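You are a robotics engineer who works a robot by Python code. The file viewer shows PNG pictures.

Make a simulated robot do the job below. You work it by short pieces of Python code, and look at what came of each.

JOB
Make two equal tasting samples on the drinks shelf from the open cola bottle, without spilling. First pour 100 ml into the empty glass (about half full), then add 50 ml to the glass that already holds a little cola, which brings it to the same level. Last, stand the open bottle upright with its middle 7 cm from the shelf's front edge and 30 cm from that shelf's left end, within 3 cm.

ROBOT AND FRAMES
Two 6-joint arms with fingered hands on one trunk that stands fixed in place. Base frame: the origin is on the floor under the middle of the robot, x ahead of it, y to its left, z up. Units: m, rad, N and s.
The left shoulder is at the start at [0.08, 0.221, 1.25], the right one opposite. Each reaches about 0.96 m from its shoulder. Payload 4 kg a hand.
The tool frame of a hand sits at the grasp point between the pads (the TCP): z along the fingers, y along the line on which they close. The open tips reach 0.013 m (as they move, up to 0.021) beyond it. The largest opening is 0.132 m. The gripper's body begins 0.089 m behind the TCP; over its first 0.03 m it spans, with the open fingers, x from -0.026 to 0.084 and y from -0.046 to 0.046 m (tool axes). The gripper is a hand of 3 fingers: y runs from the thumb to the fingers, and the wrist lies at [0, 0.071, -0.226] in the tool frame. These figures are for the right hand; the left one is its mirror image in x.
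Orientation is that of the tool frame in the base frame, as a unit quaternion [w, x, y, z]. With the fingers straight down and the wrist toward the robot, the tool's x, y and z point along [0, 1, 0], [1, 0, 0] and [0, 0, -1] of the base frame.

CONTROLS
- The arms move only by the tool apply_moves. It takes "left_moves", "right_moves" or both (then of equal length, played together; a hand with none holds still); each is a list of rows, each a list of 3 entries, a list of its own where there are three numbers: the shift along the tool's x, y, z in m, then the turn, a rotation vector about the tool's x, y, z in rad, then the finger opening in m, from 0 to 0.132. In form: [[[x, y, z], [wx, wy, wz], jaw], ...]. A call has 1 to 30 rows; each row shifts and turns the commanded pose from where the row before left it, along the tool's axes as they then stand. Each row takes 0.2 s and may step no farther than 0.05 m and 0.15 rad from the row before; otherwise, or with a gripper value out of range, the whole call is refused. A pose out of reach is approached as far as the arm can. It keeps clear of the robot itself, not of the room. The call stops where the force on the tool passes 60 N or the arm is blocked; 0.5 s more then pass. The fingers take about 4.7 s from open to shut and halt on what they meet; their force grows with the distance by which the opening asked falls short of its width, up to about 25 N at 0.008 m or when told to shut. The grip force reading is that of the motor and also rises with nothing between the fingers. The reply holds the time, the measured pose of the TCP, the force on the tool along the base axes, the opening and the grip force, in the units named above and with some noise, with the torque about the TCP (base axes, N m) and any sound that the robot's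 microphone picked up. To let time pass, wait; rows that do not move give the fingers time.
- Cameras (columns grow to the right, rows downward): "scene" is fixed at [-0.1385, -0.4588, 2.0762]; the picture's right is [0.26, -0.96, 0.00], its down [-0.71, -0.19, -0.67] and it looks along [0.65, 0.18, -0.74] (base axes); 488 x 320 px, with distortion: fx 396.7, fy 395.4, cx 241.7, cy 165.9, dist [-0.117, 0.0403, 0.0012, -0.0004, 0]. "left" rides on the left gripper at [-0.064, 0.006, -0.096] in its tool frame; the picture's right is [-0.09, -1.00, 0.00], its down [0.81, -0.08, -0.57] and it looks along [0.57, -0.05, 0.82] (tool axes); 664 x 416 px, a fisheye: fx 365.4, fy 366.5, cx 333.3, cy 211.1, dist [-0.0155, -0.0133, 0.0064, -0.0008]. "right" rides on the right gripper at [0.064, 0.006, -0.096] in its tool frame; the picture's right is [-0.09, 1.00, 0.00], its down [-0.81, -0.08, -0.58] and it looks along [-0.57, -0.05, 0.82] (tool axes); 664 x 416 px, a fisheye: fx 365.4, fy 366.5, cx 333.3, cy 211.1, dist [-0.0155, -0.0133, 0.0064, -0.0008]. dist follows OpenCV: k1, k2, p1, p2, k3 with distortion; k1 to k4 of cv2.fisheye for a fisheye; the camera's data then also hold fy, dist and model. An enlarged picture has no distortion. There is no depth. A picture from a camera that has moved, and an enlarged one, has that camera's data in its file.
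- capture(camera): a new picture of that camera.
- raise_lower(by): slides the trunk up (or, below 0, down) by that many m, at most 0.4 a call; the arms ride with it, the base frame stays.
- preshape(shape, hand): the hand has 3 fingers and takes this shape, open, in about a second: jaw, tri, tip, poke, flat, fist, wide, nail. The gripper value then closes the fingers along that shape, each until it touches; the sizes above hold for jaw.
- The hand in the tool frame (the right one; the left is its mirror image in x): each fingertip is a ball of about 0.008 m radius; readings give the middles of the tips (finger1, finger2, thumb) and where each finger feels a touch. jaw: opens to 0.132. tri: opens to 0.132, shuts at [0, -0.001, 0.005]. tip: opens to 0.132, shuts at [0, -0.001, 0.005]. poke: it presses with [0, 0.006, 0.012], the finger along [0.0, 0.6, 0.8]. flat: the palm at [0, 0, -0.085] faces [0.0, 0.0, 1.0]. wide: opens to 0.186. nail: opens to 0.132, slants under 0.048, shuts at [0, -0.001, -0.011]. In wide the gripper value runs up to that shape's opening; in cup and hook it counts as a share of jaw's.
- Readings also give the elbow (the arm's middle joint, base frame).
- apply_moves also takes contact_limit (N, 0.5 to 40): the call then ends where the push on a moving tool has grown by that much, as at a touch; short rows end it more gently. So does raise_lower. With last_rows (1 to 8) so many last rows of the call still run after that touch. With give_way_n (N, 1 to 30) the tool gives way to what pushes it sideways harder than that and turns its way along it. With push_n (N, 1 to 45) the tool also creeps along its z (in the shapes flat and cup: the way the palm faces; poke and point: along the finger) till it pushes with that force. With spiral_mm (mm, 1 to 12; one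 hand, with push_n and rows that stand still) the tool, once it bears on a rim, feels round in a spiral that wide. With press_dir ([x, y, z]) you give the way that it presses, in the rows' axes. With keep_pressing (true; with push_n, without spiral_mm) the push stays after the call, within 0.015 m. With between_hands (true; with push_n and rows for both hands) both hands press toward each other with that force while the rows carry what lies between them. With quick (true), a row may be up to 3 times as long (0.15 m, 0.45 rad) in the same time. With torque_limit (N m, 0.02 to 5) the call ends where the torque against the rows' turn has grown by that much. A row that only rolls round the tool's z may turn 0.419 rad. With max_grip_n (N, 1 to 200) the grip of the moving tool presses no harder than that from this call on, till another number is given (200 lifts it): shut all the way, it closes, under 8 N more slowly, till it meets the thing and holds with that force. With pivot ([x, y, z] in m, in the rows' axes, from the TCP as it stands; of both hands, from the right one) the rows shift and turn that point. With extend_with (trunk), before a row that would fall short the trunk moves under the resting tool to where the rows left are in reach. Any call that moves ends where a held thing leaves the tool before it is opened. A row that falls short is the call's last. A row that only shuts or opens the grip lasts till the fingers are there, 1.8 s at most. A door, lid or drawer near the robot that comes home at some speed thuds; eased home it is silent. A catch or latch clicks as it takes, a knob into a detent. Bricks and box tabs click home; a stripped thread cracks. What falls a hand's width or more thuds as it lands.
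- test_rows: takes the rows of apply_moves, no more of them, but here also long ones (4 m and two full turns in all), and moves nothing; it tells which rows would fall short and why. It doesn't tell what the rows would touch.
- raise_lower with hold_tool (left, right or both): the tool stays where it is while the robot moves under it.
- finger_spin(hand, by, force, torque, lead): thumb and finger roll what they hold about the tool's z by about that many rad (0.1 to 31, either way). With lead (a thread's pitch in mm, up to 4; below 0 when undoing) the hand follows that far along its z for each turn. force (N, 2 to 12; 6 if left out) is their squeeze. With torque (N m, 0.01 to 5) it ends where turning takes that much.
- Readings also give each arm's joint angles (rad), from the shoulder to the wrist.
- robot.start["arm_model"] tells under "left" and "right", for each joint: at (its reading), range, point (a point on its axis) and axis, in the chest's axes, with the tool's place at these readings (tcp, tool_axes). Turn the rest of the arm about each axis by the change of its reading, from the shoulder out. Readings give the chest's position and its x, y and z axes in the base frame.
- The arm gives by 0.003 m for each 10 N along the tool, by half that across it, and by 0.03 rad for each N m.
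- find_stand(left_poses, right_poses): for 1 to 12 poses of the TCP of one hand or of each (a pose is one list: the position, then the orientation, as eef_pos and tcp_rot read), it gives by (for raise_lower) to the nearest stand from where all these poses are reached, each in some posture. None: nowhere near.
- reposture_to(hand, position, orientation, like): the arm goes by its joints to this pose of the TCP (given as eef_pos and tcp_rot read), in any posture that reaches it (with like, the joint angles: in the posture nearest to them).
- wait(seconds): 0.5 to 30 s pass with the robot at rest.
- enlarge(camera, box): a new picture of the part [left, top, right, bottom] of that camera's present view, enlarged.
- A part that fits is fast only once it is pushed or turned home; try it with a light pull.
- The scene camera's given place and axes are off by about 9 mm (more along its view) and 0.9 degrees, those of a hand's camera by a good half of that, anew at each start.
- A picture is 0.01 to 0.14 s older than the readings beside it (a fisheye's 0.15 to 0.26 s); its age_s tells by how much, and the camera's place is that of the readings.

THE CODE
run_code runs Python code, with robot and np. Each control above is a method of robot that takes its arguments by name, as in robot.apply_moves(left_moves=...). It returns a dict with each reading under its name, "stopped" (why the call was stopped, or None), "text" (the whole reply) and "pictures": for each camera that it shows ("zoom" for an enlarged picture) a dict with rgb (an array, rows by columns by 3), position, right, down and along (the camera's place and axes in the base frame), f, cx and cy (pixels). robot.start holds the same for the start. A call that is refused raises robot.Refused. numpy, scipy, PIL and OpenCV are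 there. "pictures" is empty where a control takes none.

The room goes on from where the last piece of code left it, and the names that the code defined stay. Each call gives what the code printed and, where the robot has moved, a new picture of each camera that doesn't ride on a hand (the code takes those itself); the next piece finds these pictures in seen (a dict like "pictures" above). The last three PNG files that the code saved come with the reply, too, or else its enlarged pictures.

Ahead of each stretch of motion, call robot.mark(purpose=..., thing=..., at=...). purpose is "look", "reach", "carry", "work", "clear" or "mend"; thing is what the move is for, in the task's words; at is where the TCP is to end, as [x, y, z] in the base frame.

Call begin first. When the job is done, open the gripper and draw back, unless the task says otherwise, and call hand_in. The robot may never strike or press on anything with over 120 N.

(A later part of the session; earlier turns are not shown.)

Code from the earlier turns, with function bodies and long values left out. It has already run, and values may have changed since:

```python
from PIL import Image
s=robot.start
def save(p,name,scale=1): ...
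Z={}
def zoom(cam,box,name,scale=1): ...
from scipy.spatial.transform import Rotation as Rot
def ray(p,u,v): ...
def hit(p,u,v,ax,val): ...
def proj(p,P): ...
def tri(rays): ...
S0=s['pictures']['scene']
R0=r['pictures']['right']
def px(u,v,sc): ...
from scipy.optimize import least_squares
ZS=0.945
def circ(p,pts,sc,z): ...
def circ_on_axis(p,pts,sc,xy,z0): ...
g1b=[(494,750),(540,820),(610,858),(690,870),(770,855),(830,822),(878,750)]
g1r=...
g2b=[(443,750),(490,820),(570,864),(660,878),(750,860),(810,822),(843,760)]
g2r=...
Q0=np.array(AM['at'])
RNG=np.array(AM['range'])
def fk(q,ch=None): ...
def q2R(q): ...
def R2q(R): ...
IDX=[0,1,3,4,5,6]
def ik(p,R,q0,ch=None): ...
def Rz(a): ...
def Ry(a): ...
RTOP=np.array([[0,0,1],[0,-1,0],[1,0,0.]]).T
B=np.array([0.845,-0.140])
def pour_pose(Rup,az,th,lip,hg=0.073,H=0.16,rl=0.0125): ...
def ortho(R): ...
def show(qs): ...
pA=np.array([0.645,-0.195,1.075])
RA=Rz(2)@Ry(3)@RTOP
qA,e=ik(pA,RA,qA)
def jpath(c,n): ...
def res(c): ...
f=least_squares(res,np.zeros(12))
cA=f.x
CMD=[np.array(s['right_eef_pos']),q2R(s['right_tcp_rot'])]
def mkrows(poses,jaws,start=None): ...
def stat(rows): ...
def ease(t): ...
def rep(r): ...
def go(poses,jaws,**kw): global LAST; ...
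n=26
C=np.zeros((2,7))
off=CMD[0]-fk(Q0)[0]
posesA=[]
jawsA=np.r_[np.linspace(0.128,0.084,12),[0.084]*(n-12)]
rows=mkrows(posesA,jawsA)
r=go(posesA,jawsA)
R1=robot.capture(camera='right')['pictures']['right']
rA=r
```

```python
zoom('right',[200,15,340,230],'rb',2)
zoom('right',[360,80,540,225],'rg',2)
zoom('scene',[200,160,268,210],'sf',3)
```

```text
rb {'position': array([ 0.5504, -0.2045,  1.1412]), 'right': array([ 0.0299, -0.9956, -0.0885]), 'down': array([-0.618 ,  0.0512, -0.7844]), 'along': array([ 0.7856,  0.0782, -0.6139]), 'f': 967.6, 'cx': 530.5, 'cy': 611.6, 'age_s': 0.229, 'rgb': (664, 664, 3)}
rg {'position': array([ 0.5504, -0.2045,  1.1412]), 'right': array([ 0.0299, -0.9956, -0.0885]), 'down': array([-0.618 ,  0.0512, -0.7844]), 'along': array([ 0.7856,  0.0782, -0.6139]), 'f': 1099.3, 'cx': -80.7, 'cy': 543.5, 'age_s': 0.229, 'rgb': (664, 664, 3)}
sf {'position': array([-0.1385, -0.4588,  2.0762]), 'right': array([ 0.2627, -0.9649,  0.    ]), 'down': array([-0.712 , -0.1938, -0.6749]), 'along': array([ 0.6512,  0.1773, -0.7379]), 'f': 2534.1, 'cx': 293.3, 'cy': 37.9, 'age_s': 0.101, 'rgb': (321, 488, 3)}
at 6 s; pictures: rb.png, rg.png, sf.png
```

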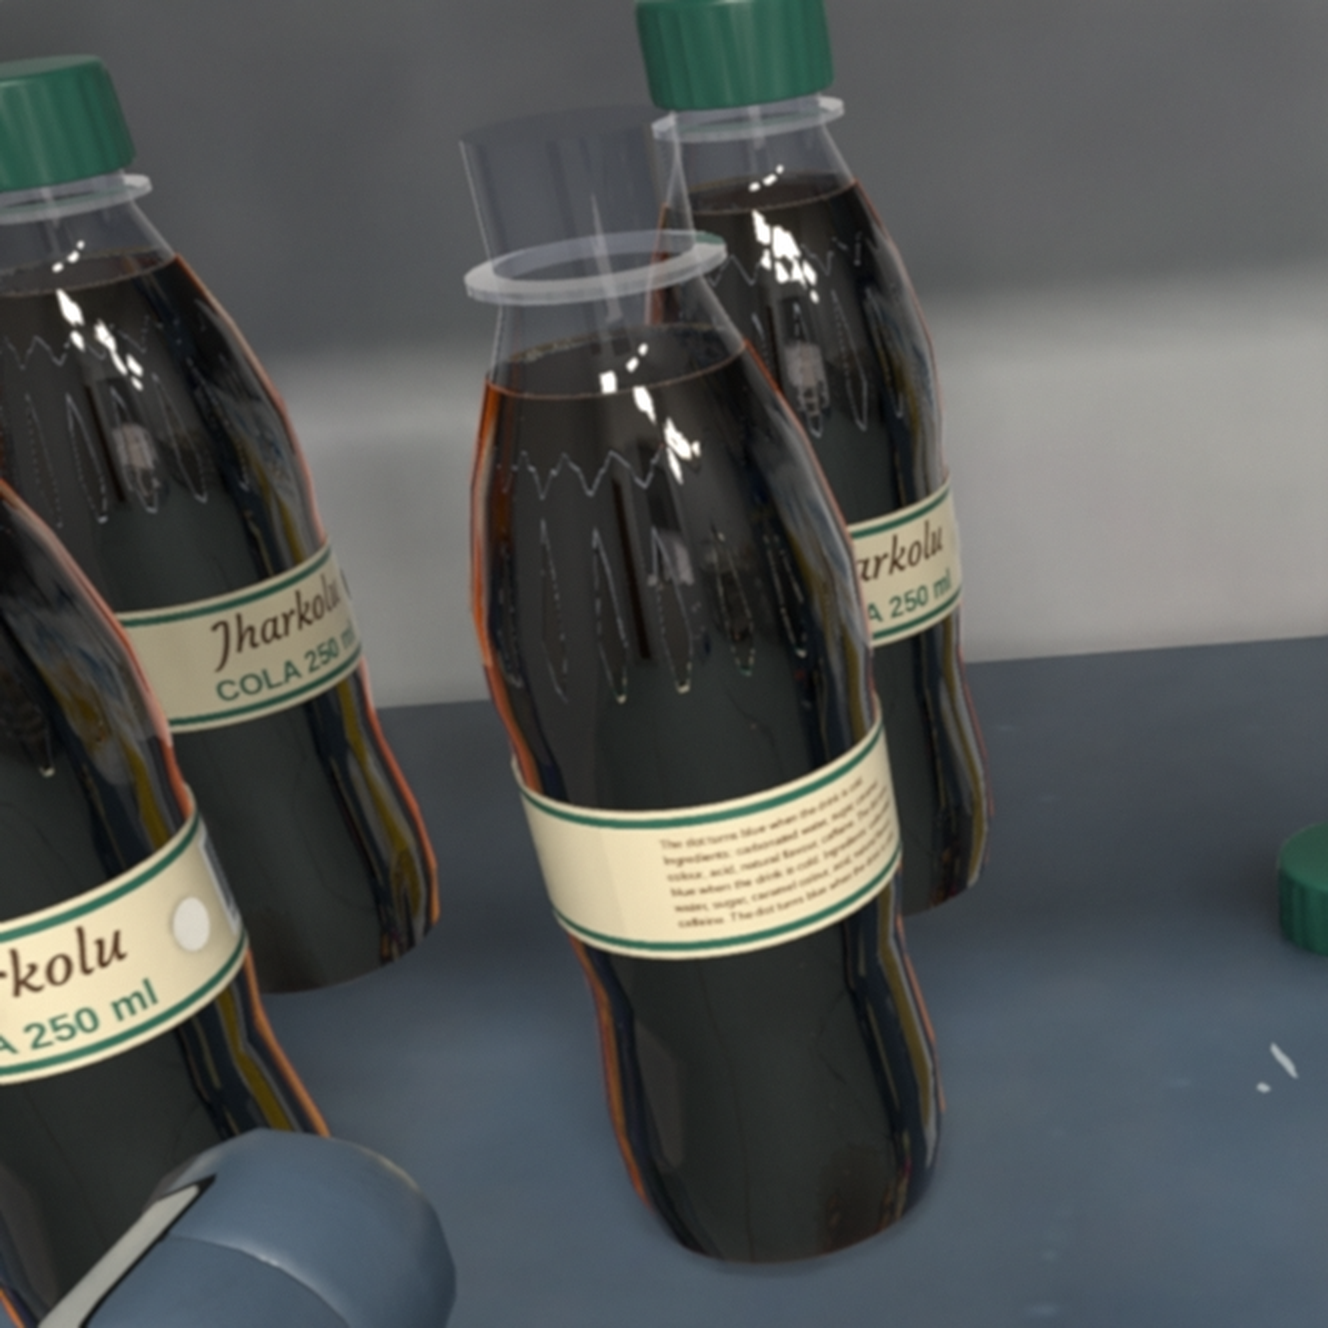

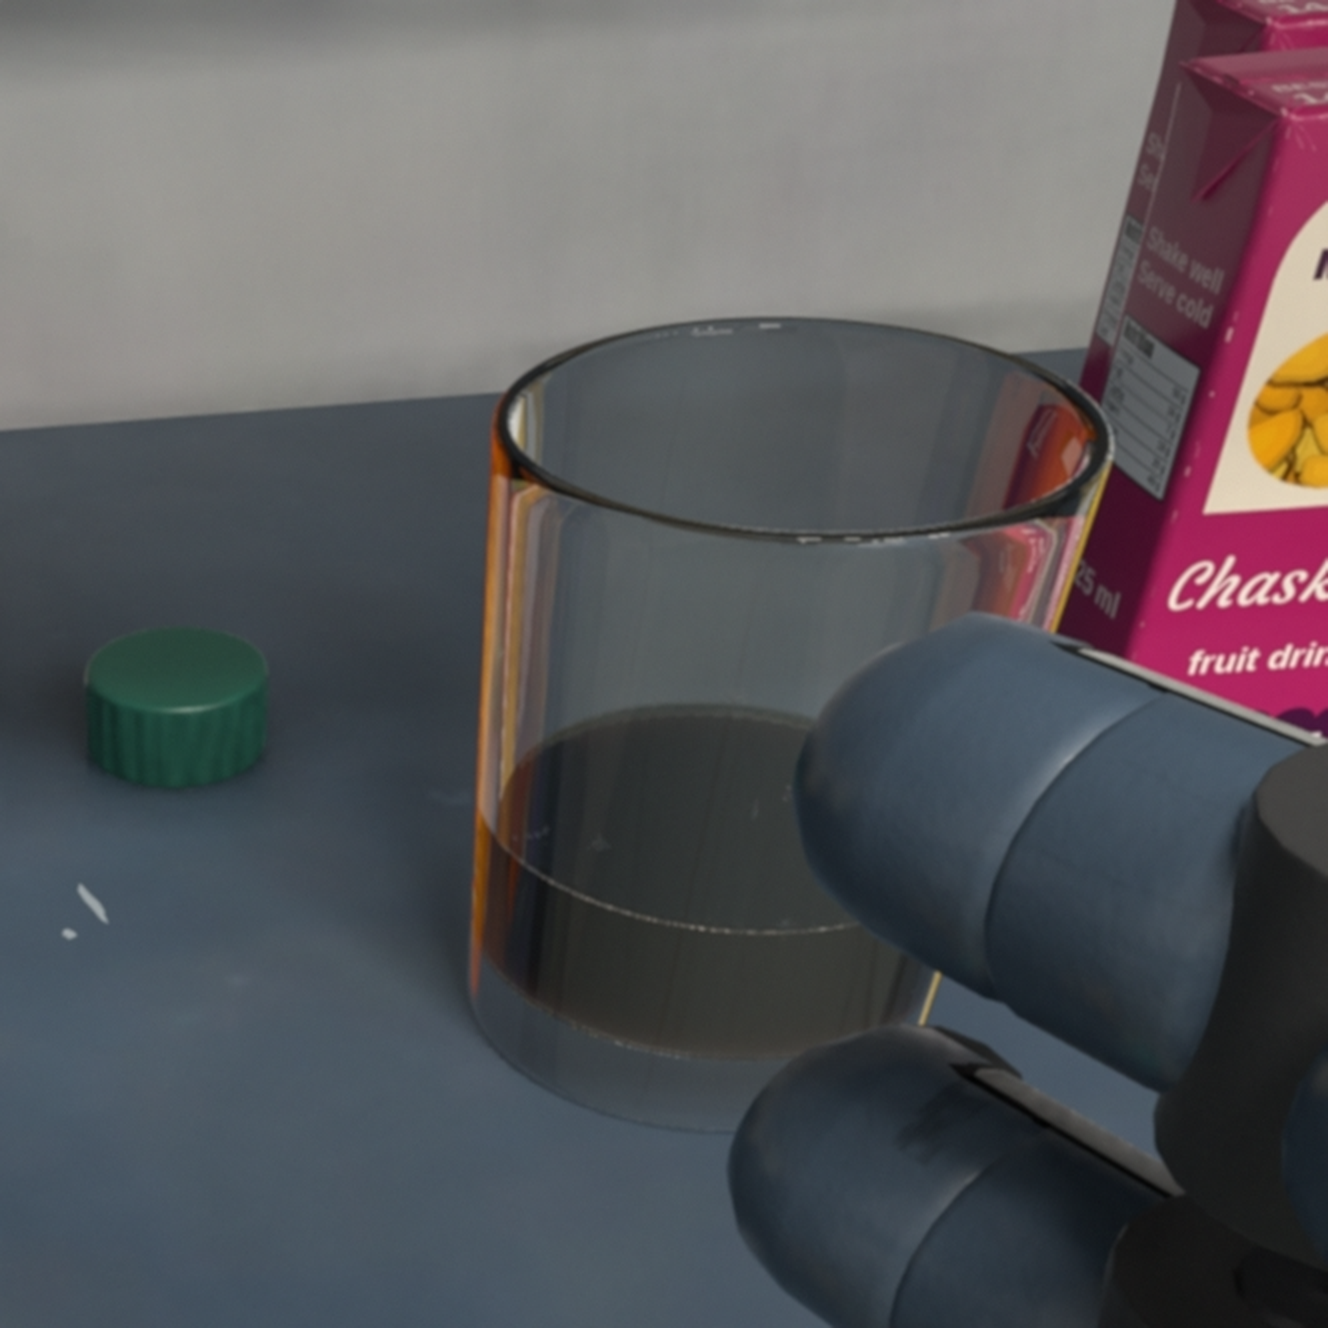

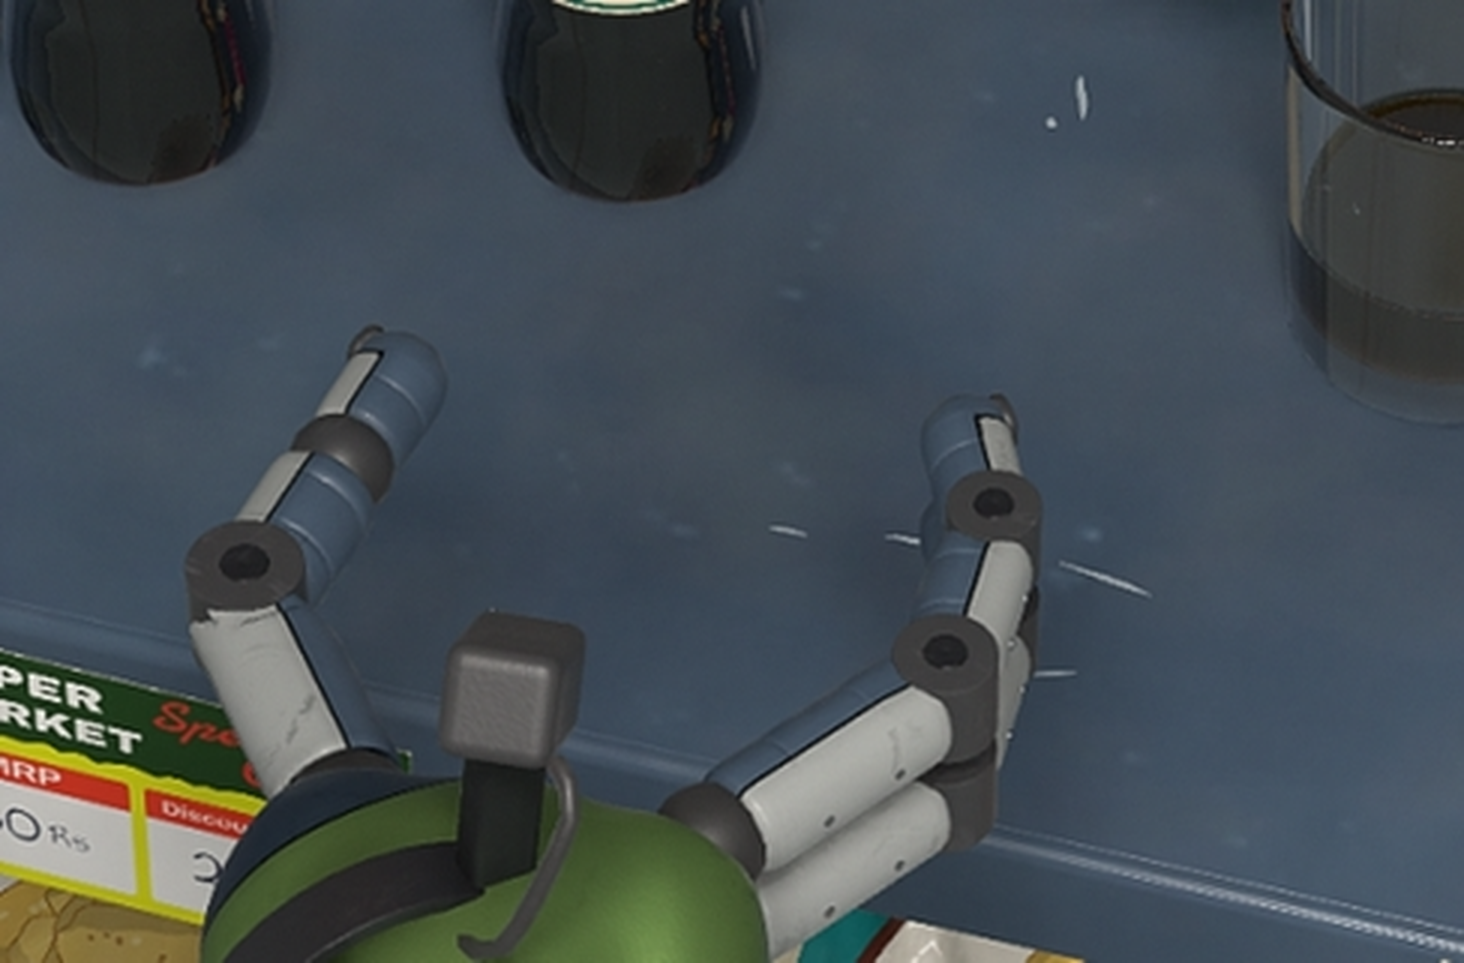

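```python
def corr(p,c):
    M=np.array([p['right'],p['down'],p['along']],float).T; M2=M@Rot.from_rotvec(c[3:]).as_matrix()
    o=dict(p);o['position']=np.array(p['position'])+M@c[:3];o['right'],o['down'],o['along']=M2.T;return o
def is_scene(p): return p['position'][2]>2
Z['R1']=R1
def tipsW(r): return np.array(r['right_fingertips'])@q2R(r['right_tcp_rot']).T+np.array(r['right_eef_pos'])
TA=tipsW(rA)
FE=[('shelf',[('sf',1051,123,3),('rg',68,934,2),('rb',1263,1087,2)]),
('shelf',[('sf',789,531,3),('R1',700,559,2)]),('shelf',[('z2',79,425,2),('R1',776,545,2)]),('shelf',[('z2',133,479,2),('R1',870,593,2)]),
('shelf',[('z7',368,318,3),('R1',269,456,2)]),
('free',[('zg1',418,204,3),('rg',177,668,2)]),('free',[('zb',724,229,3),('rb',596,266,2)]),('free',[('zb',172,138,3),('R1',249,108,2)]),
(TA[2],[('sf',399,378,3),('R1',392,440,2)]),(TA[0],[('sf',969,442,3),('R1',1015,330,2)]),(TA[1],[('R1',993,452,2)]),
('free',[('sf',244,563,3),('R1',174,663,2)]),('free',[('sf',994,502,3),('R1',1133,344,2)]),('free',[('sf',944,651,3),('R1',1280,510,2)]),
('free',[('z2',690,315,2),('R1',1184,318,2)]),
('free',[('z5',529,346,2),('z6',349,612,1.5)]),('free',[('z5',653,374,2),('z6',333,655,1.5)]),
]
EDGE=[('z2',60,536,2),('z2',520,636,2),('z5',700,345,2),('z5',400,270,2),('z6',672,5,1.5),('z6',603,160,1.5),('R1',800,697,2),('R1',1000,683,2),('R1',620,702,2),('sf',1400,935,3)]
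VERT=[[('z3',281,89,2),('z3',347,340,2),('z7',214,878,3)],[('z5',845,383,2),('z5',696,556,2)],[('z5',919,387,2),('z5',756,557,2)]]
def bundle():
    X0=[tri([ray(Z[n],*px(u,v,sc)) for n,u,v,sc in ob])[0] if isinstance(k,str) else k for k,ob in FE]
    def res(x):
        cs,cr,zs,xe,ke=x[:6],x[6:12],x[12],x[13],x[14];X=x[15:].reshape(-1,3)
        P={n:corr(Z[n],cs if is_scene(Z[n]) else cr) for n in {o[0] for _,ob in FE for o in ob}|{o[0] for o in EDGE}|{o[0] for v in VERT for o in v}}
        out=list(cs[:3]/0.008)+list(cs[3:]/0.011)+list(cr[:3]/0.004)+list(cr[3:]/0.006)+[ke/0.02]
        for (k,ob),Xi in zip(FE,X):
            for n,u,v,sc in ob:
                o,d=ray(P[n],*px(u,v,sc));D=np.linalg.norm(Xi-o)
                out+=list(np.cross(Xi-o,d)/(0.0003+D*(2/(sc*Z[n]['f'])+(0.004 if n=='z6' else 0))))
            if not isinstance(k,str): out+=list((Xi-k)/0.001)
            elif k=='shelf': out.append((Xi[2]-zs)/0.0003)
        for n,u,v,sc in EDGE:
            h=hit(P[n],*px(u,v,sc),2,zs); out.append((h[0]-xe-ke*(h[1]+0.2))/(0.004 if n=='z6' else 0.0015))
        for vv in VERT:
            ys=[hit(P[n],*px(u,v,sc),0,xe-0.004)[1] for n,u,v,sc in vv]; out+=list((np.array(ys)-np.mean(ys))/0.002)
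        return np.array(out)
    f=least_squares(res,np.r_[np.zeros(12),0.945,0.686,0,np.ravel(X0)],loss='soft_l1',x_scale=0.01)
    sd=np.sqrt(np.diag(np.linalg.inv(f.jac.T@f.jac)))
    print(f.x[:15],'\n',sd[:15],f.cost,np.abs(f.fun).max()); print(f.x[15:].reshape(-1,3)[:8],sd[15:].reshape(-1,3)[6]); return f.x
xb=bundle(); CS,CR,ZS=xb[:6],xb[6:12],xb[12]
def Cc(n): 
    p=Z[n] if isinstance(n,str) else n
    return corr(p,CS if is_scene(p) else CR)
for nm,b,rr in(('zg1',g1b,g1r),('zg2',g2b,g2r)):
    c,e=circ(Cc(nm),b,3,ZS); print(nm,c,e, circ_on_axis(Cc(nm),rr,3,c[:2],1.02))
g1r_h=[(495,420),(560,358),(680,323),(800,317),(950,338),(1060,380),(1115,445),(1060,512),(950,537),(800,543),(650,522),(540,485)]
g1b_h=[(472,1010),(520,1072),(600,1110),(700,1131)]
for z in(1.026,1.03,1.034): print(z,circ(Cc('rg'),g1r_h,2,z),circ(Cc('zg1'),g1r,3,z))
```

```text
[-0.003   0.0031 -0.0012 -0.005  -0.0098 -0.0038 -0.0076 -0.006   0.0071  0.0045  0.0034  0.0047  0.9498  0.6712  0.0243] 
 [0.0044 0.0048 0.0075 0.0036 0.0033 0.0038 0.001  0.0008 0.0013 0.0043 0.0036 0.0041 0.0024 0.0017 0.0058] 11.267670712804392 4.030334193753016
[[ 0.8437 -0.2079  0.9498]
 [ 0.7293 -0.1868  0.9498]
 [ 0.7338 -0.213   0.9498]
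 [ 0.7097 -0.2437  0.9498]
 [ 0.7992  0.0241  0.9498]
 [ 0.9017 -0.23    0.9638]
 [ 0.8206 -0.1278  1.0942]
 [ 0.7975 -0.0339  1.1138]] [0.0023 0.0012 0.0015]
zg1 [ 0.8178 -0.2937  0.0305] 0.0003342988701877103 (array([1.0339, 0.0343]), np.float64(0.0006272968699232231))
zg2 [ 0.7446 -0.4503  0.0308] 0.00042507588404660027 (array([1.0334, 0.0344]), np.float64(0.0006091392759349293))
1.026 (array([ 0.838 , -0.3025,  0.0373]), np.float64(0.0011123614100281357)) (array([ 0.8251, -0.2926,  0.0346]), np.float64(0.000579564167617716))
1.03 (array([ 0.8284, -0.2989,  0.036 ]), np.float64(0.0010740683562717734)) (array([ 0.8214, -0.2932,  0.0344]), np.float64(0.0005773541120950715))
1.034 (array([ 0.8188, -0.2952,  0.0347]), np.float64(0.001035775331759435)) (array([ 0.8178, -0.2938,  0.0343]), np.float64(0.0005751440565421595))
at 6 s; pictures: none, as the robot has not moved
```

```python
from PIL import ImageDraw
def overlay(p,name,sc,spheres=[],lines=[],pts=[]):
    im=Image.fromarray(np.asarray(p['rgb']).astype(np.uint8)); im=im.resize((int(im.width*sc),int(im.height*sc)),Image.LANCZOS); d=ImageDraw.Draw(im)
    L=list(lines)
    for c,rad in spheres:
        v=c-p['position'];v/=np.linalg.norm(v);a=np.cross(v,[0,0,1]);a/=np.linalg.norm(a);b=np.cross(v,a)
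        L.append([c+rad*(a*np.cos(t)+b*np.sin(t)) for t in np.linspace(0,2*np.pi,40)])
    for l in L: d.line([tuple((x+.5)*sc-.5) for x in proj(p,l)],fill=(255,255,0),width=1)
    for P in pts:
        u,v=(proj(p,P)[0]+.5)*sc-.5; d.ellipse([u-3,v-3,u+3,v+3],fill=(255,0,0))
    im.save(name)
pA_m=np.array(rA['right_eef_pos']);RA_m=q2R(rA['right_tcp_rot'])
overlay(R1,'a.png',2,spheres=[(t,0.008) for t in TA])
overlay(Z['sf'],'b.png',3,spheres=[(t,0.008) for t in TA],pts=[R1['position'],Cc('R1')['position']])
overlay(Cc('sf'),'c.png',3,spheres=[(t,0.008) for t in TA],pts=[R1['position'],Cc('R1')['position']])
for k,ob in FE[:8]: print(tri([ray(Z[n],*px(u,v,sc)) for n,u,v,sc in ob]))
print(RA_m.T@(R1['position']-pA_m), q2R(s['right_tcp_rot']).T@(R0['position']-np.array(s['right_eef_pos'])))
```

```text
(array([ 0.9005, -0.2152,  0.9036]), [np.float64(0.0036809795491416788), np.float64(0.0019412026445417784), np.float64(0.0017509279035333493)])
(array([ 0.7976, -0.1861,  0.8717]), [np.float64(0.008986391717355555), np.float64(0.008986391717355616)])
(array([ 0.7667, -0.2214,  0.915 ]), [np.float64(0.00968409000971778), np.float64(0.009684090009718111)])
(array([ 0.7241, -0.2554,  0.9353]), [np.float64(0.011132139036463588), np.float64(0.011132139036463498)])
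(array([0.7985, 0.0122, 0.9545]), [np.float64(0.013897020213430108), np.float64(0.013897020213430325)])
(array([ 0.949 , -0.2399,  0.9328]), [np.float64(0.0020428724545290874), np.float64(0.0020428724545291815)])
(array([ 0.8474, -0.1309,  1.0851]), [np.float64(0.006307239190587056), np.float64(0.006307239190586934)])
(array([ 0.81  , -0.0375,  1.112 ]), [np.float64(0.010353871343450723), np.float64(0.010353871343450694)])
[ 0.0627  0.0077 -0.0971] [ 0.0641  0.006  -0.094 ]
at 6 s; pictures: a.png, b.png, c.png
```

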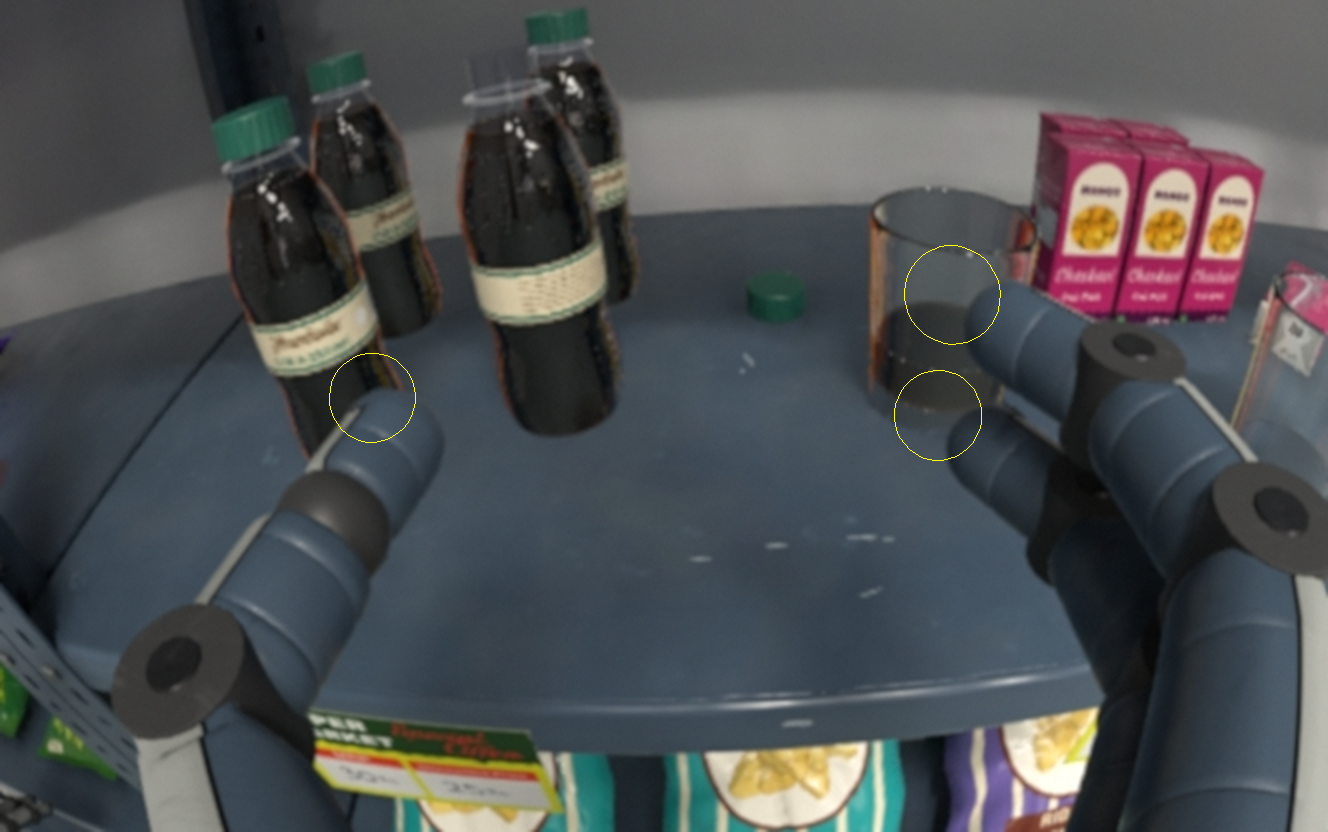

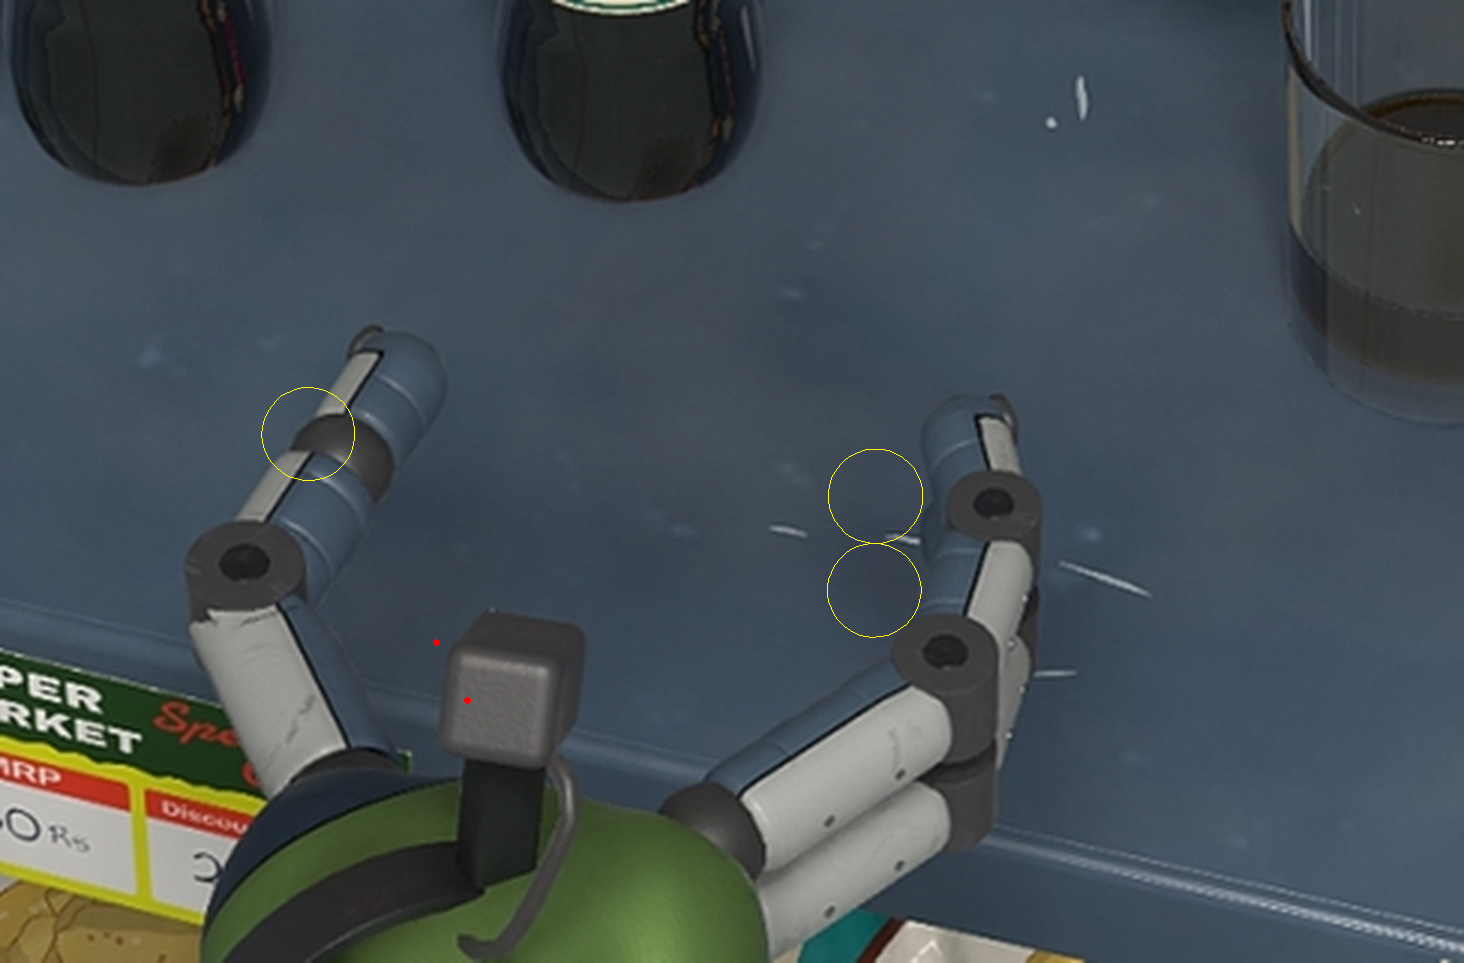

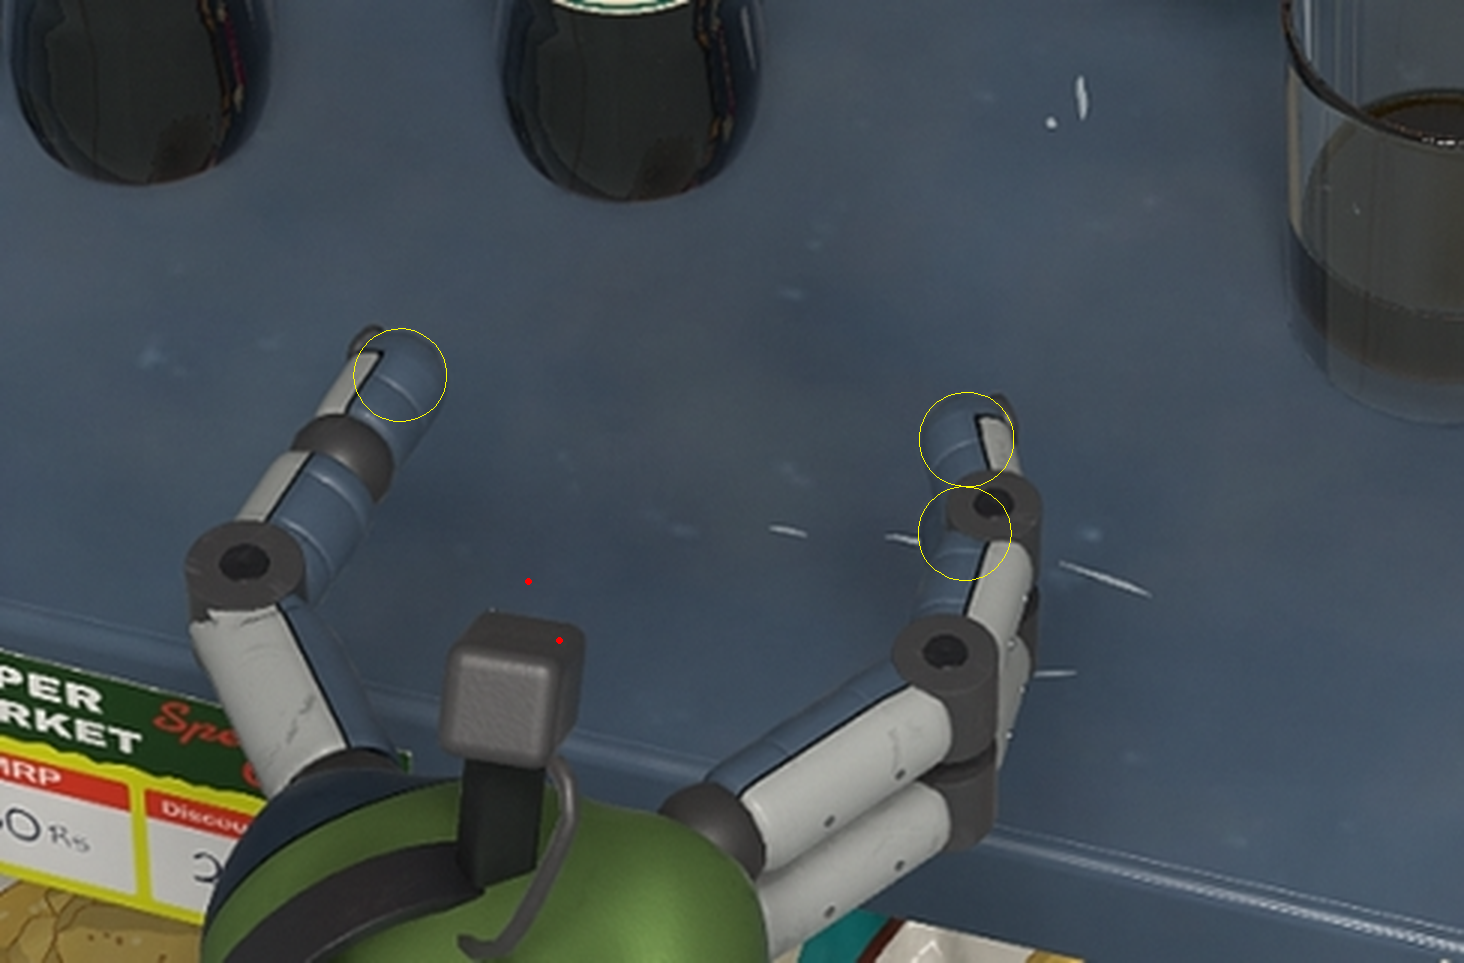

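```python
B=xb[15:].reshape(-1,3)[6,:2]
sil_l=[(460,142),(493,262),(501,305),(486,382),(472,480),(472,590),(485,670),(514,760),(553,910),(590,980),(601,1060),(620,1160),(645,1215)]
sil_r=[(675,115),(694,230),(704,278),(746,341),(800,420),(850,530),(872,640),(880,715),(901,850),(906,930),(935,1040),(944,1110),(935,1180)]
for sl in(sil_l,sil_r):
    out=[]
    for u,v in sl:
        o,d=ray(Cc('rb'),*px(u,v,2)); t=(B-o[:2])@d[:2]/(d[:2]@d[:2]); P=o+t*d; out.append((P[2]-ZS,np.linalg.norm(P[:2]-B)))
    print(np.array(out).T)
print('level',circ_on_axis(Cc('rb'),[(487,380),(560,397),(640,390),(720,365),(746,341),(680,324),(560,345)],2,B,1.08))
print('labt',circ_on_axis(Cc('rb'),[(520,778),(580,805),(670,810),(780,785),(870,730)],2,B,1.03),'labb',circ_on_axis(Cc('rb'),[(560,922),(620,953),(700,958),(800,935),(893,878)],2,B,1.0))
print('base',circ_on_axis(Cc('rb'),[(680,1245),(770,1262),(850,1247),(910,1218)],2,B,.95))
G1=np.array([0.8180,-0.2942]);G2=np.array([0.7446,-0.4503])
print('g1 level h',circ_on_axis(Cc('rg'),[(490,838),(560,888),(660,920),(760,932),(850,925)],2,[0.8188,-0.2952],.98),circ_on_axis(Cc('rg'),[(490,838),(560,888),(660,920),(760,932),(850,925),(540,745),(620,712),(700,704),(790,712)],2,[0.8188,-0.2952],.98))
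print('g1 floor h',circ_on_axis(Cc('rg'),[(490,965),(560,1020),(640,1047),(740,1060)],2,[0.8188,-0.2952],.96))
print('g1 level s',circ_on_axis(Cc('zg1'),[(510,650),(580,708),(690,733),(800,715),(870,670),(610,462),(695,448),(790,470),(525,550),(865,550)],3,G1,.98))
print('g2 floor s',circ_on_axis(Cc('zg2'),[(455,700),(500,770),(580,812),(670,826),(760,808),(530,565),(600,536),(780,592),(818,650)],3,G2,.96))
print('left end',hit(Cc('z7'),*px(335,20,3),2,ZS),hit(Cc('z7'),*px(130,360,3),2,ZS),hit(Cc('R1'),*px(150,445,2),2,ZS),hit(Cc('R1'),*px(52,590,2),2,ZS))
print('upper',hit(Cc('z1'),*px(900,243,2),0,0.668))
```

```text
[[0.1597 0.1466 0.1418 0.1334 0.1222 0.1087 0.098  0.0847 0.0611 0.0483 0.0344 0.0156 0.0037]
 [0.0125 0.0121 0.0124 0.0165 0.0214 0.0251 0.0263 0.0259 0.0263 0.0239 0.0255 0.0269 0.0254]]
[[ 0.1594  0.1469  0.1414  0.1335  0.1232  0.1083  0.0928  0.0817  0.0601  0.0465  0.026   0.0122 -0.0019]
 [ 0.013   0.0127  0.0129  0.0167  0.0218  0.0261  0.0268  0.0263  0.0263  0.0251  0.027   0.0267  0.0233]]
level (array([1.0831, 0.0164]), np.float64(0.0013428755886168656))
labt (array([1.0333, 0.026 ]), np.float64(0.0003657086309904675)) labb (array([1.011 , 0.0264]), np.float64(0.0003452152318362406))
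base (array([0.9548, 0.0253]), np.float64(0.0010187170923004613))
g1 level h (array([0.9832, 0.0338]), np.float64(0.0003494146329474021)) (array([0.98  , 0.0297]), np.float64(0.0019917195632199666))
g1 floor h (array([0.9616, 0.0314]), np.float64(0.00022633147502702788))
g1 level s (array([0.9796, 0.0294]), np.float64(0.002117925269950454))
g2 floor s (array([0.9572, 0.0274]), np.float64(0.0011341332662712922))
left end [1.0184 0.1277 0.9498] [0.7376 0.1339 0.9498] [0.8144 0.1259 0.9498] [0.7023 0.1271 0.9498]
upper [ 0.668  -0.3702  1.2958]
at 6 s; pictures: none, as the robot has not moved
```

```python
from scipy.spatial.transform import Slerp
def bez(P,t):
    P=[np.array(p,float) for p in P]
    while len(P)>1: P=[a+(b-a)*t for a,b in zip(P,P[1:])]
    return P[0]
def path(ctrl,R1_,n,e=ease):
    p0,R0_=CMD; sl=Slerp([0,1],Rot.from_matrix([R0_,ortho(R1_)]))
    return [(bez([p0]+list(ctrl),t),sl(t).as_matrix()) for t in e(np.arange(1,n+1)/n)]
HG=0.074; YAW=17; RG=Rz(YAW)@RTOP; zdir=RG[:,2]
pG=np.r_[B,ZS+HG]; pB=pG-0.062*zdir
print('knuckles',(xb[15:].reshape(-1,3)[11:14]-pA_m)@RA_m)
poses=path([pB-0.055*zdir,pB],RG,10); rows=mkrows(poses,0.075); print(stat(rows), robot.test_rows(right_moves=rows+mkrows([(pG,RG)],0.075,start=poses[-1]))['text'])
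rB=go(poses,0.075)
R2=robot.capture(camera='right')['pictures']['right']; Z['R2']=R2
def ringp(c,z,r): return [[c[0]+r*np.cos(t),c[1]+r*np.sin(t),z] for t in np.linspace(0,2*np.pi,60)]
overlay(Cc(R2),'r.png',2,spheres=[(t,0.008) for t in tipsW(rB)],lines=[ringp(B,1.0333,0.0262),ringp(B,1.011,0.0263)],pts=list(xb[15:].reshape(-1,3)[:6]))
zoom('scene',[195,135,275,205],'sf2',3)
overlay(Cc('sf2'),'sf2.png',3,spheres=[(t,0.008) for t in tipsW(rB)])
```

```text
knuckles [[ 0.0092 -0.0619 -0.049 ]
 [ 0.02    0.0584 -0.0147]
 [ 0.0207  0.0582 -0.0492]]
(np.float64(0.020943888944680102), np.float64(0.03950929203434267)) every row is in reach
right fingertips at the last pose, as now bent (base frame): [[0.839, -0.174, 1.036], [0.839, -0.174, 1.012], [0.81, -0.078, 1.023]]
{'stopped': None, 'time': 8.6, 'right_eef_pos': [0.7603, -0.1464, 1.0221], 'right_tcp_rot': [-0.105, 0.699, 0.104, 0.7], 'right_force': [0.5, 1.0, -0.1], 'right_torque': [0.0, -0.03, 0.0], 'right_opening': 0.0755, 'right_grip_force': 0.0, 'right_shape': 'jaw', 'right_fingertips': [[0.0117, 0.0454, 0.0053], [-0.012, 0.0455, 0.0048], [-0.0001, -0.0466, 0.005]], 'right_joint angles': [0.122, 0.342, 0.0, 1.679, -1.778, 1.162, -2.649], 'right_elbow': [0.2407, -0.2388, 0.9092], "right joints allow a turn about the tool's z of": [1.92, -0.873], 'chest position': [0.0032, 0.0005, 1.2504]}
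err [-0.001  -0.0004 -0.0017] [ 0.0921 -0.0681 -0.0066] q [   7.   20.    0.   96. -102.   67. -152.]
sf2 {'position': array([-0.1385, -0.4588,  2.0762]), 'right': array([ 0.2627, -0.9649,  0.    ]), 'down': array([-0.712 , -0.1938, -0.6749]), 'along': array([ 0.6512,  0.1773, -0.7379]), 'f': 1808.7, 'cx': 274.5, 'cy': 141.6, 'age_s': 0.058, 'rgb': (321, 488, 3)}
at 9 s; pictures: scene, r.png, sf2.png
```

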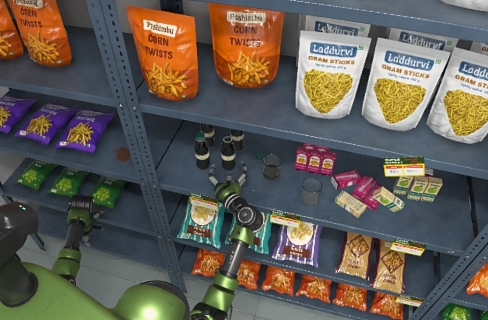

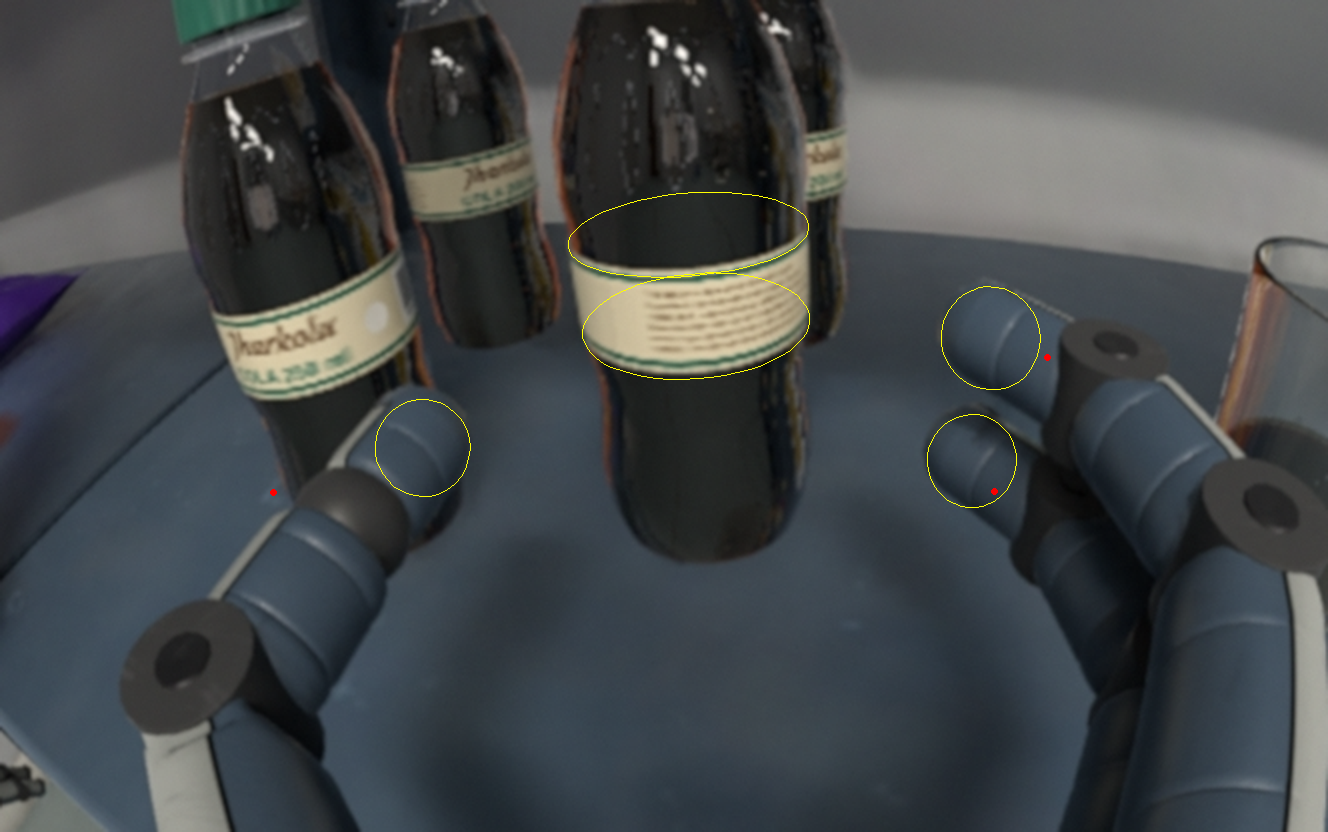

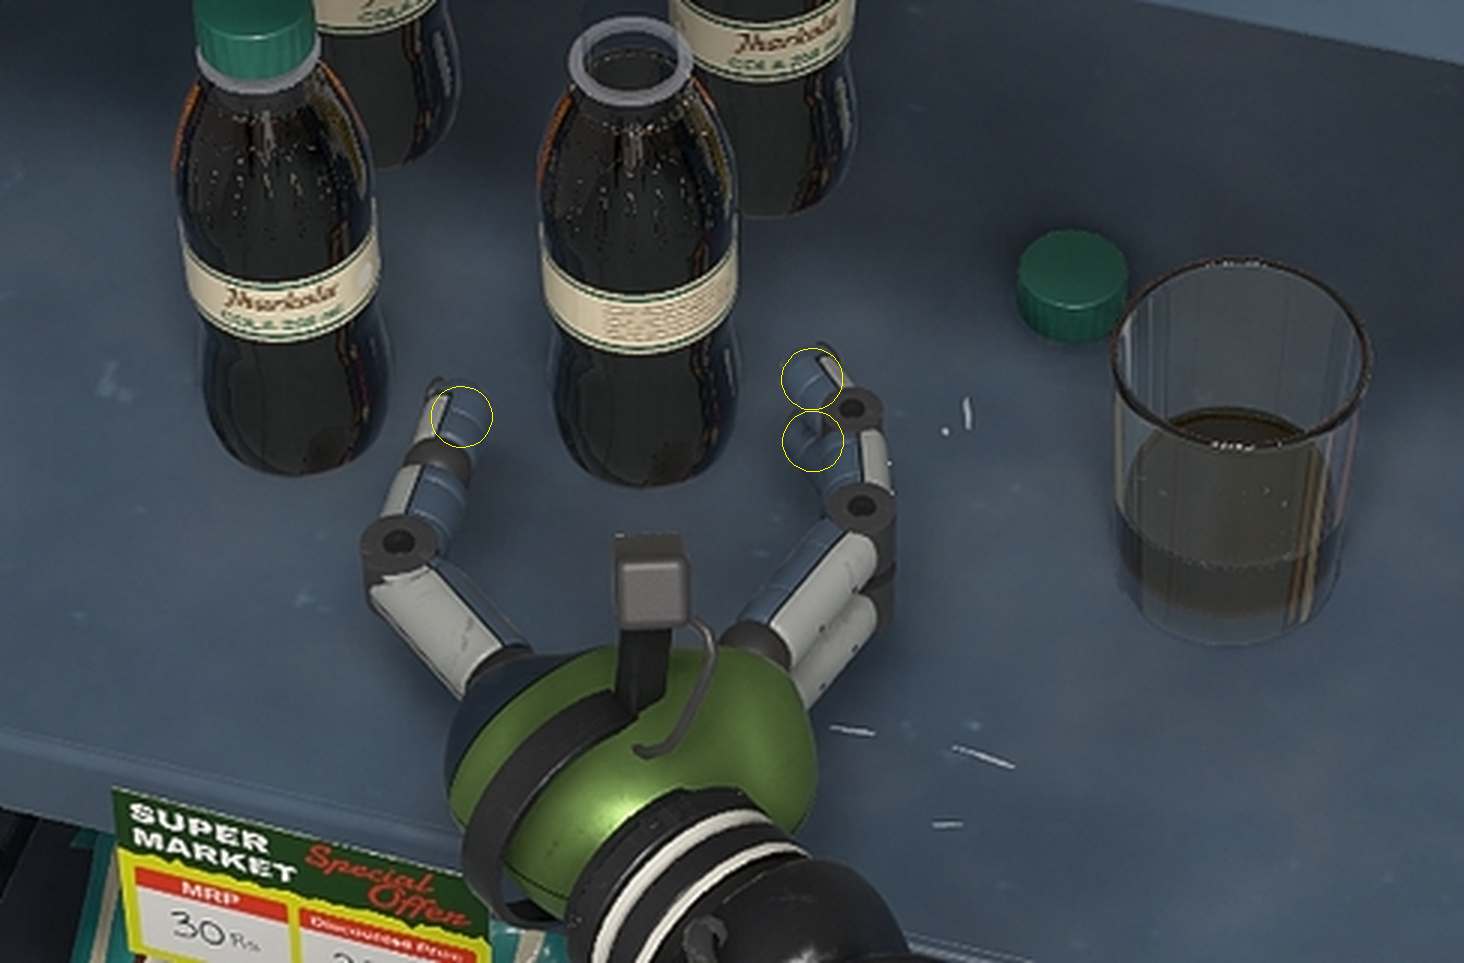

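```python
print(circ(Cc('R2'),[(572,254),(610,267),(680,268),(750,256),(805,232)],2,1.0345),circ(Cc('R2'),[(584,340),(620,365),(680,374),(750,364),(806,333)],2,1.012))
pG=np.r_[B,ZS+HG+0.001]+0.003*zdir
poses=path([pG],RG,7)+[(pG,RG)]*3
rG=go(poses,[0.072,0.069]+[0.069]*5+[0.0,0.0,0.0],max_grip_n=13); print(rG['text'])
R3=robot.capture(camera='right')['pictures']['right']; Z['R3']=R3
overlay(Cc(R3),'r.png',2,spheres=[(t,0.008) for t in tipsW(rG)],lines=[ringp(B,1.0333,0.0262),ringp(B,1.011,0.0263)])
zoom('scene',[195,125,275,195],'sf3',3)
overlay(Cc('sf3'),'sf3.png',3,lines=[ringp(B,1.0942,0.0165)])
```

```text
(array([ 0.8235, -0.1262,  0.028 ]), np.float64(0.000435011700248622)) (array([ 0.8218, -0.1278,  0.027 ]), np.float64(9.358121288604443e-05))
{'stopped': None, 'time': 12.3, 'left_mean force': [0.1, -0.1, -0.27], 'right_eef_pos': [0.8234, -0.127, 1.0243], 'right_tcp_rot': [-0.105, 0.7, 0.104, 0.699], 'right_force': [0.8, 0.2, 0.7], 'right_mean force': [0.7, 0.0, 0.53], 'right_torque': [0.04, 0.02, -0.03], 'right_opening': 0.0419, 'right_grip_force': 13.1, 'right_shape': 'jaw', 'right_fingertips': [[0.0115, 0.0293, 0.0051], [-0.0121, 0.0277, 0.0059], [-0.0003, -0.0289, 0.0046]], 'right_touch': [[0.0116, 0.023, 0.0034], [-0.0111, 0.0232, 0.0029], [-0.0006, -0.0231, 0.0005]], 'right_joint angles': [0.073, 0.501, 0.0, 1.436, -1.765, 1.101, -2.73], 'right_elbow': [0.2939, -0.2376, 0.941], "right joints allow a turn about the tool's z of": [1.92, -0.698], 'chest position': [0.0035, 0.0006, 1.2504]}
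err [-0.0001 -0.     -0.0005] [ 0.0681  0.0921 -0.0066] q [   4.   29.    0.   82. -101.   63. -156.]
time: 12.3
left_eef_pos: [0.5741, 0.3997, 0.6618]
left_tcp_rot: [0.104, 0.684, 0.686, 0.225]
left_force: [-0.5, -0.2, 0.2]
left_mean force: [0.1, -0.1, -0.27]
left_torque: [0.01, -0.01, 0.0]
left_opening: 0.1321
left_grip_force: 0.0
left_shape: jaw
left_fingertips: [[-0.0123, 0.0738, 0.0054], [0.0128, 0.0747, 0.0052], [0.0, -0.0746, 0.0045]]
left_joint angles: [0.3, 0.251, 0.0, 1.424, -0.222, -1.847, -0.284]
left_elbow: [0.2038, 0.258, 0.8958]
right_eef_pos: [0.8234, -0.127, 1.0243]
right_tcp_rot: [-0.105, 0.7, 0.104, 0.699]
right_force: [0.8, 0.2, 0.7]
right_mean force: [0.7, 0.0, 0.53]
right_torque: [0.04, 0.02, -0.03]
right_opening: 0.0419
right_grip_force: 13.1
right_shape: jaw
right_fingertips: [[0.0115, 0.0293, 0.0051], [-0.0121, 0.0277, 0.0059], [-0.0003, -0.0289, 0.0046]]
right_touch: [[0.0116, 0.023, 0.0034], [-0.0111, 0.0232, 0.0029], [-0.0006, -0.0231, 0.0005]]
right_joint angles: [0.073, 0.501, 0.0, 1.436, -1.765, 1.101, -2.73]
right_elbow: [0.2939, -0.2376, 0.941]
right joints allow a turn about the tool's z of: [1.92, -0.698]
trunk travel left (down, up): [-0.502, 0.338]
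chest position: [0.0035, 0.0006, 1.2504]
chest axes: [[1.0, 0.0001, -0.003], [-0.0001, 1.0, -0.0003], [0.003, 0.0003, 1.0]]
sf3 {'position': array([-0.1385, -0.4588,  2.0762]), 'right': array([ 0.2627, -0.9649,  0.    ]), 'down': array([-0.712 , -0.1938, -0.6749]), 'along': array([ 0.6512,  0.1773, -0.7379]), 'f': 1808.7, 'cx': 274.5, 'cy': 187.7, 'age_s': 0.087, 'rgb': (321, 488, 3)}
at 12 s; pictures: scene, r.png, sf3.png
```

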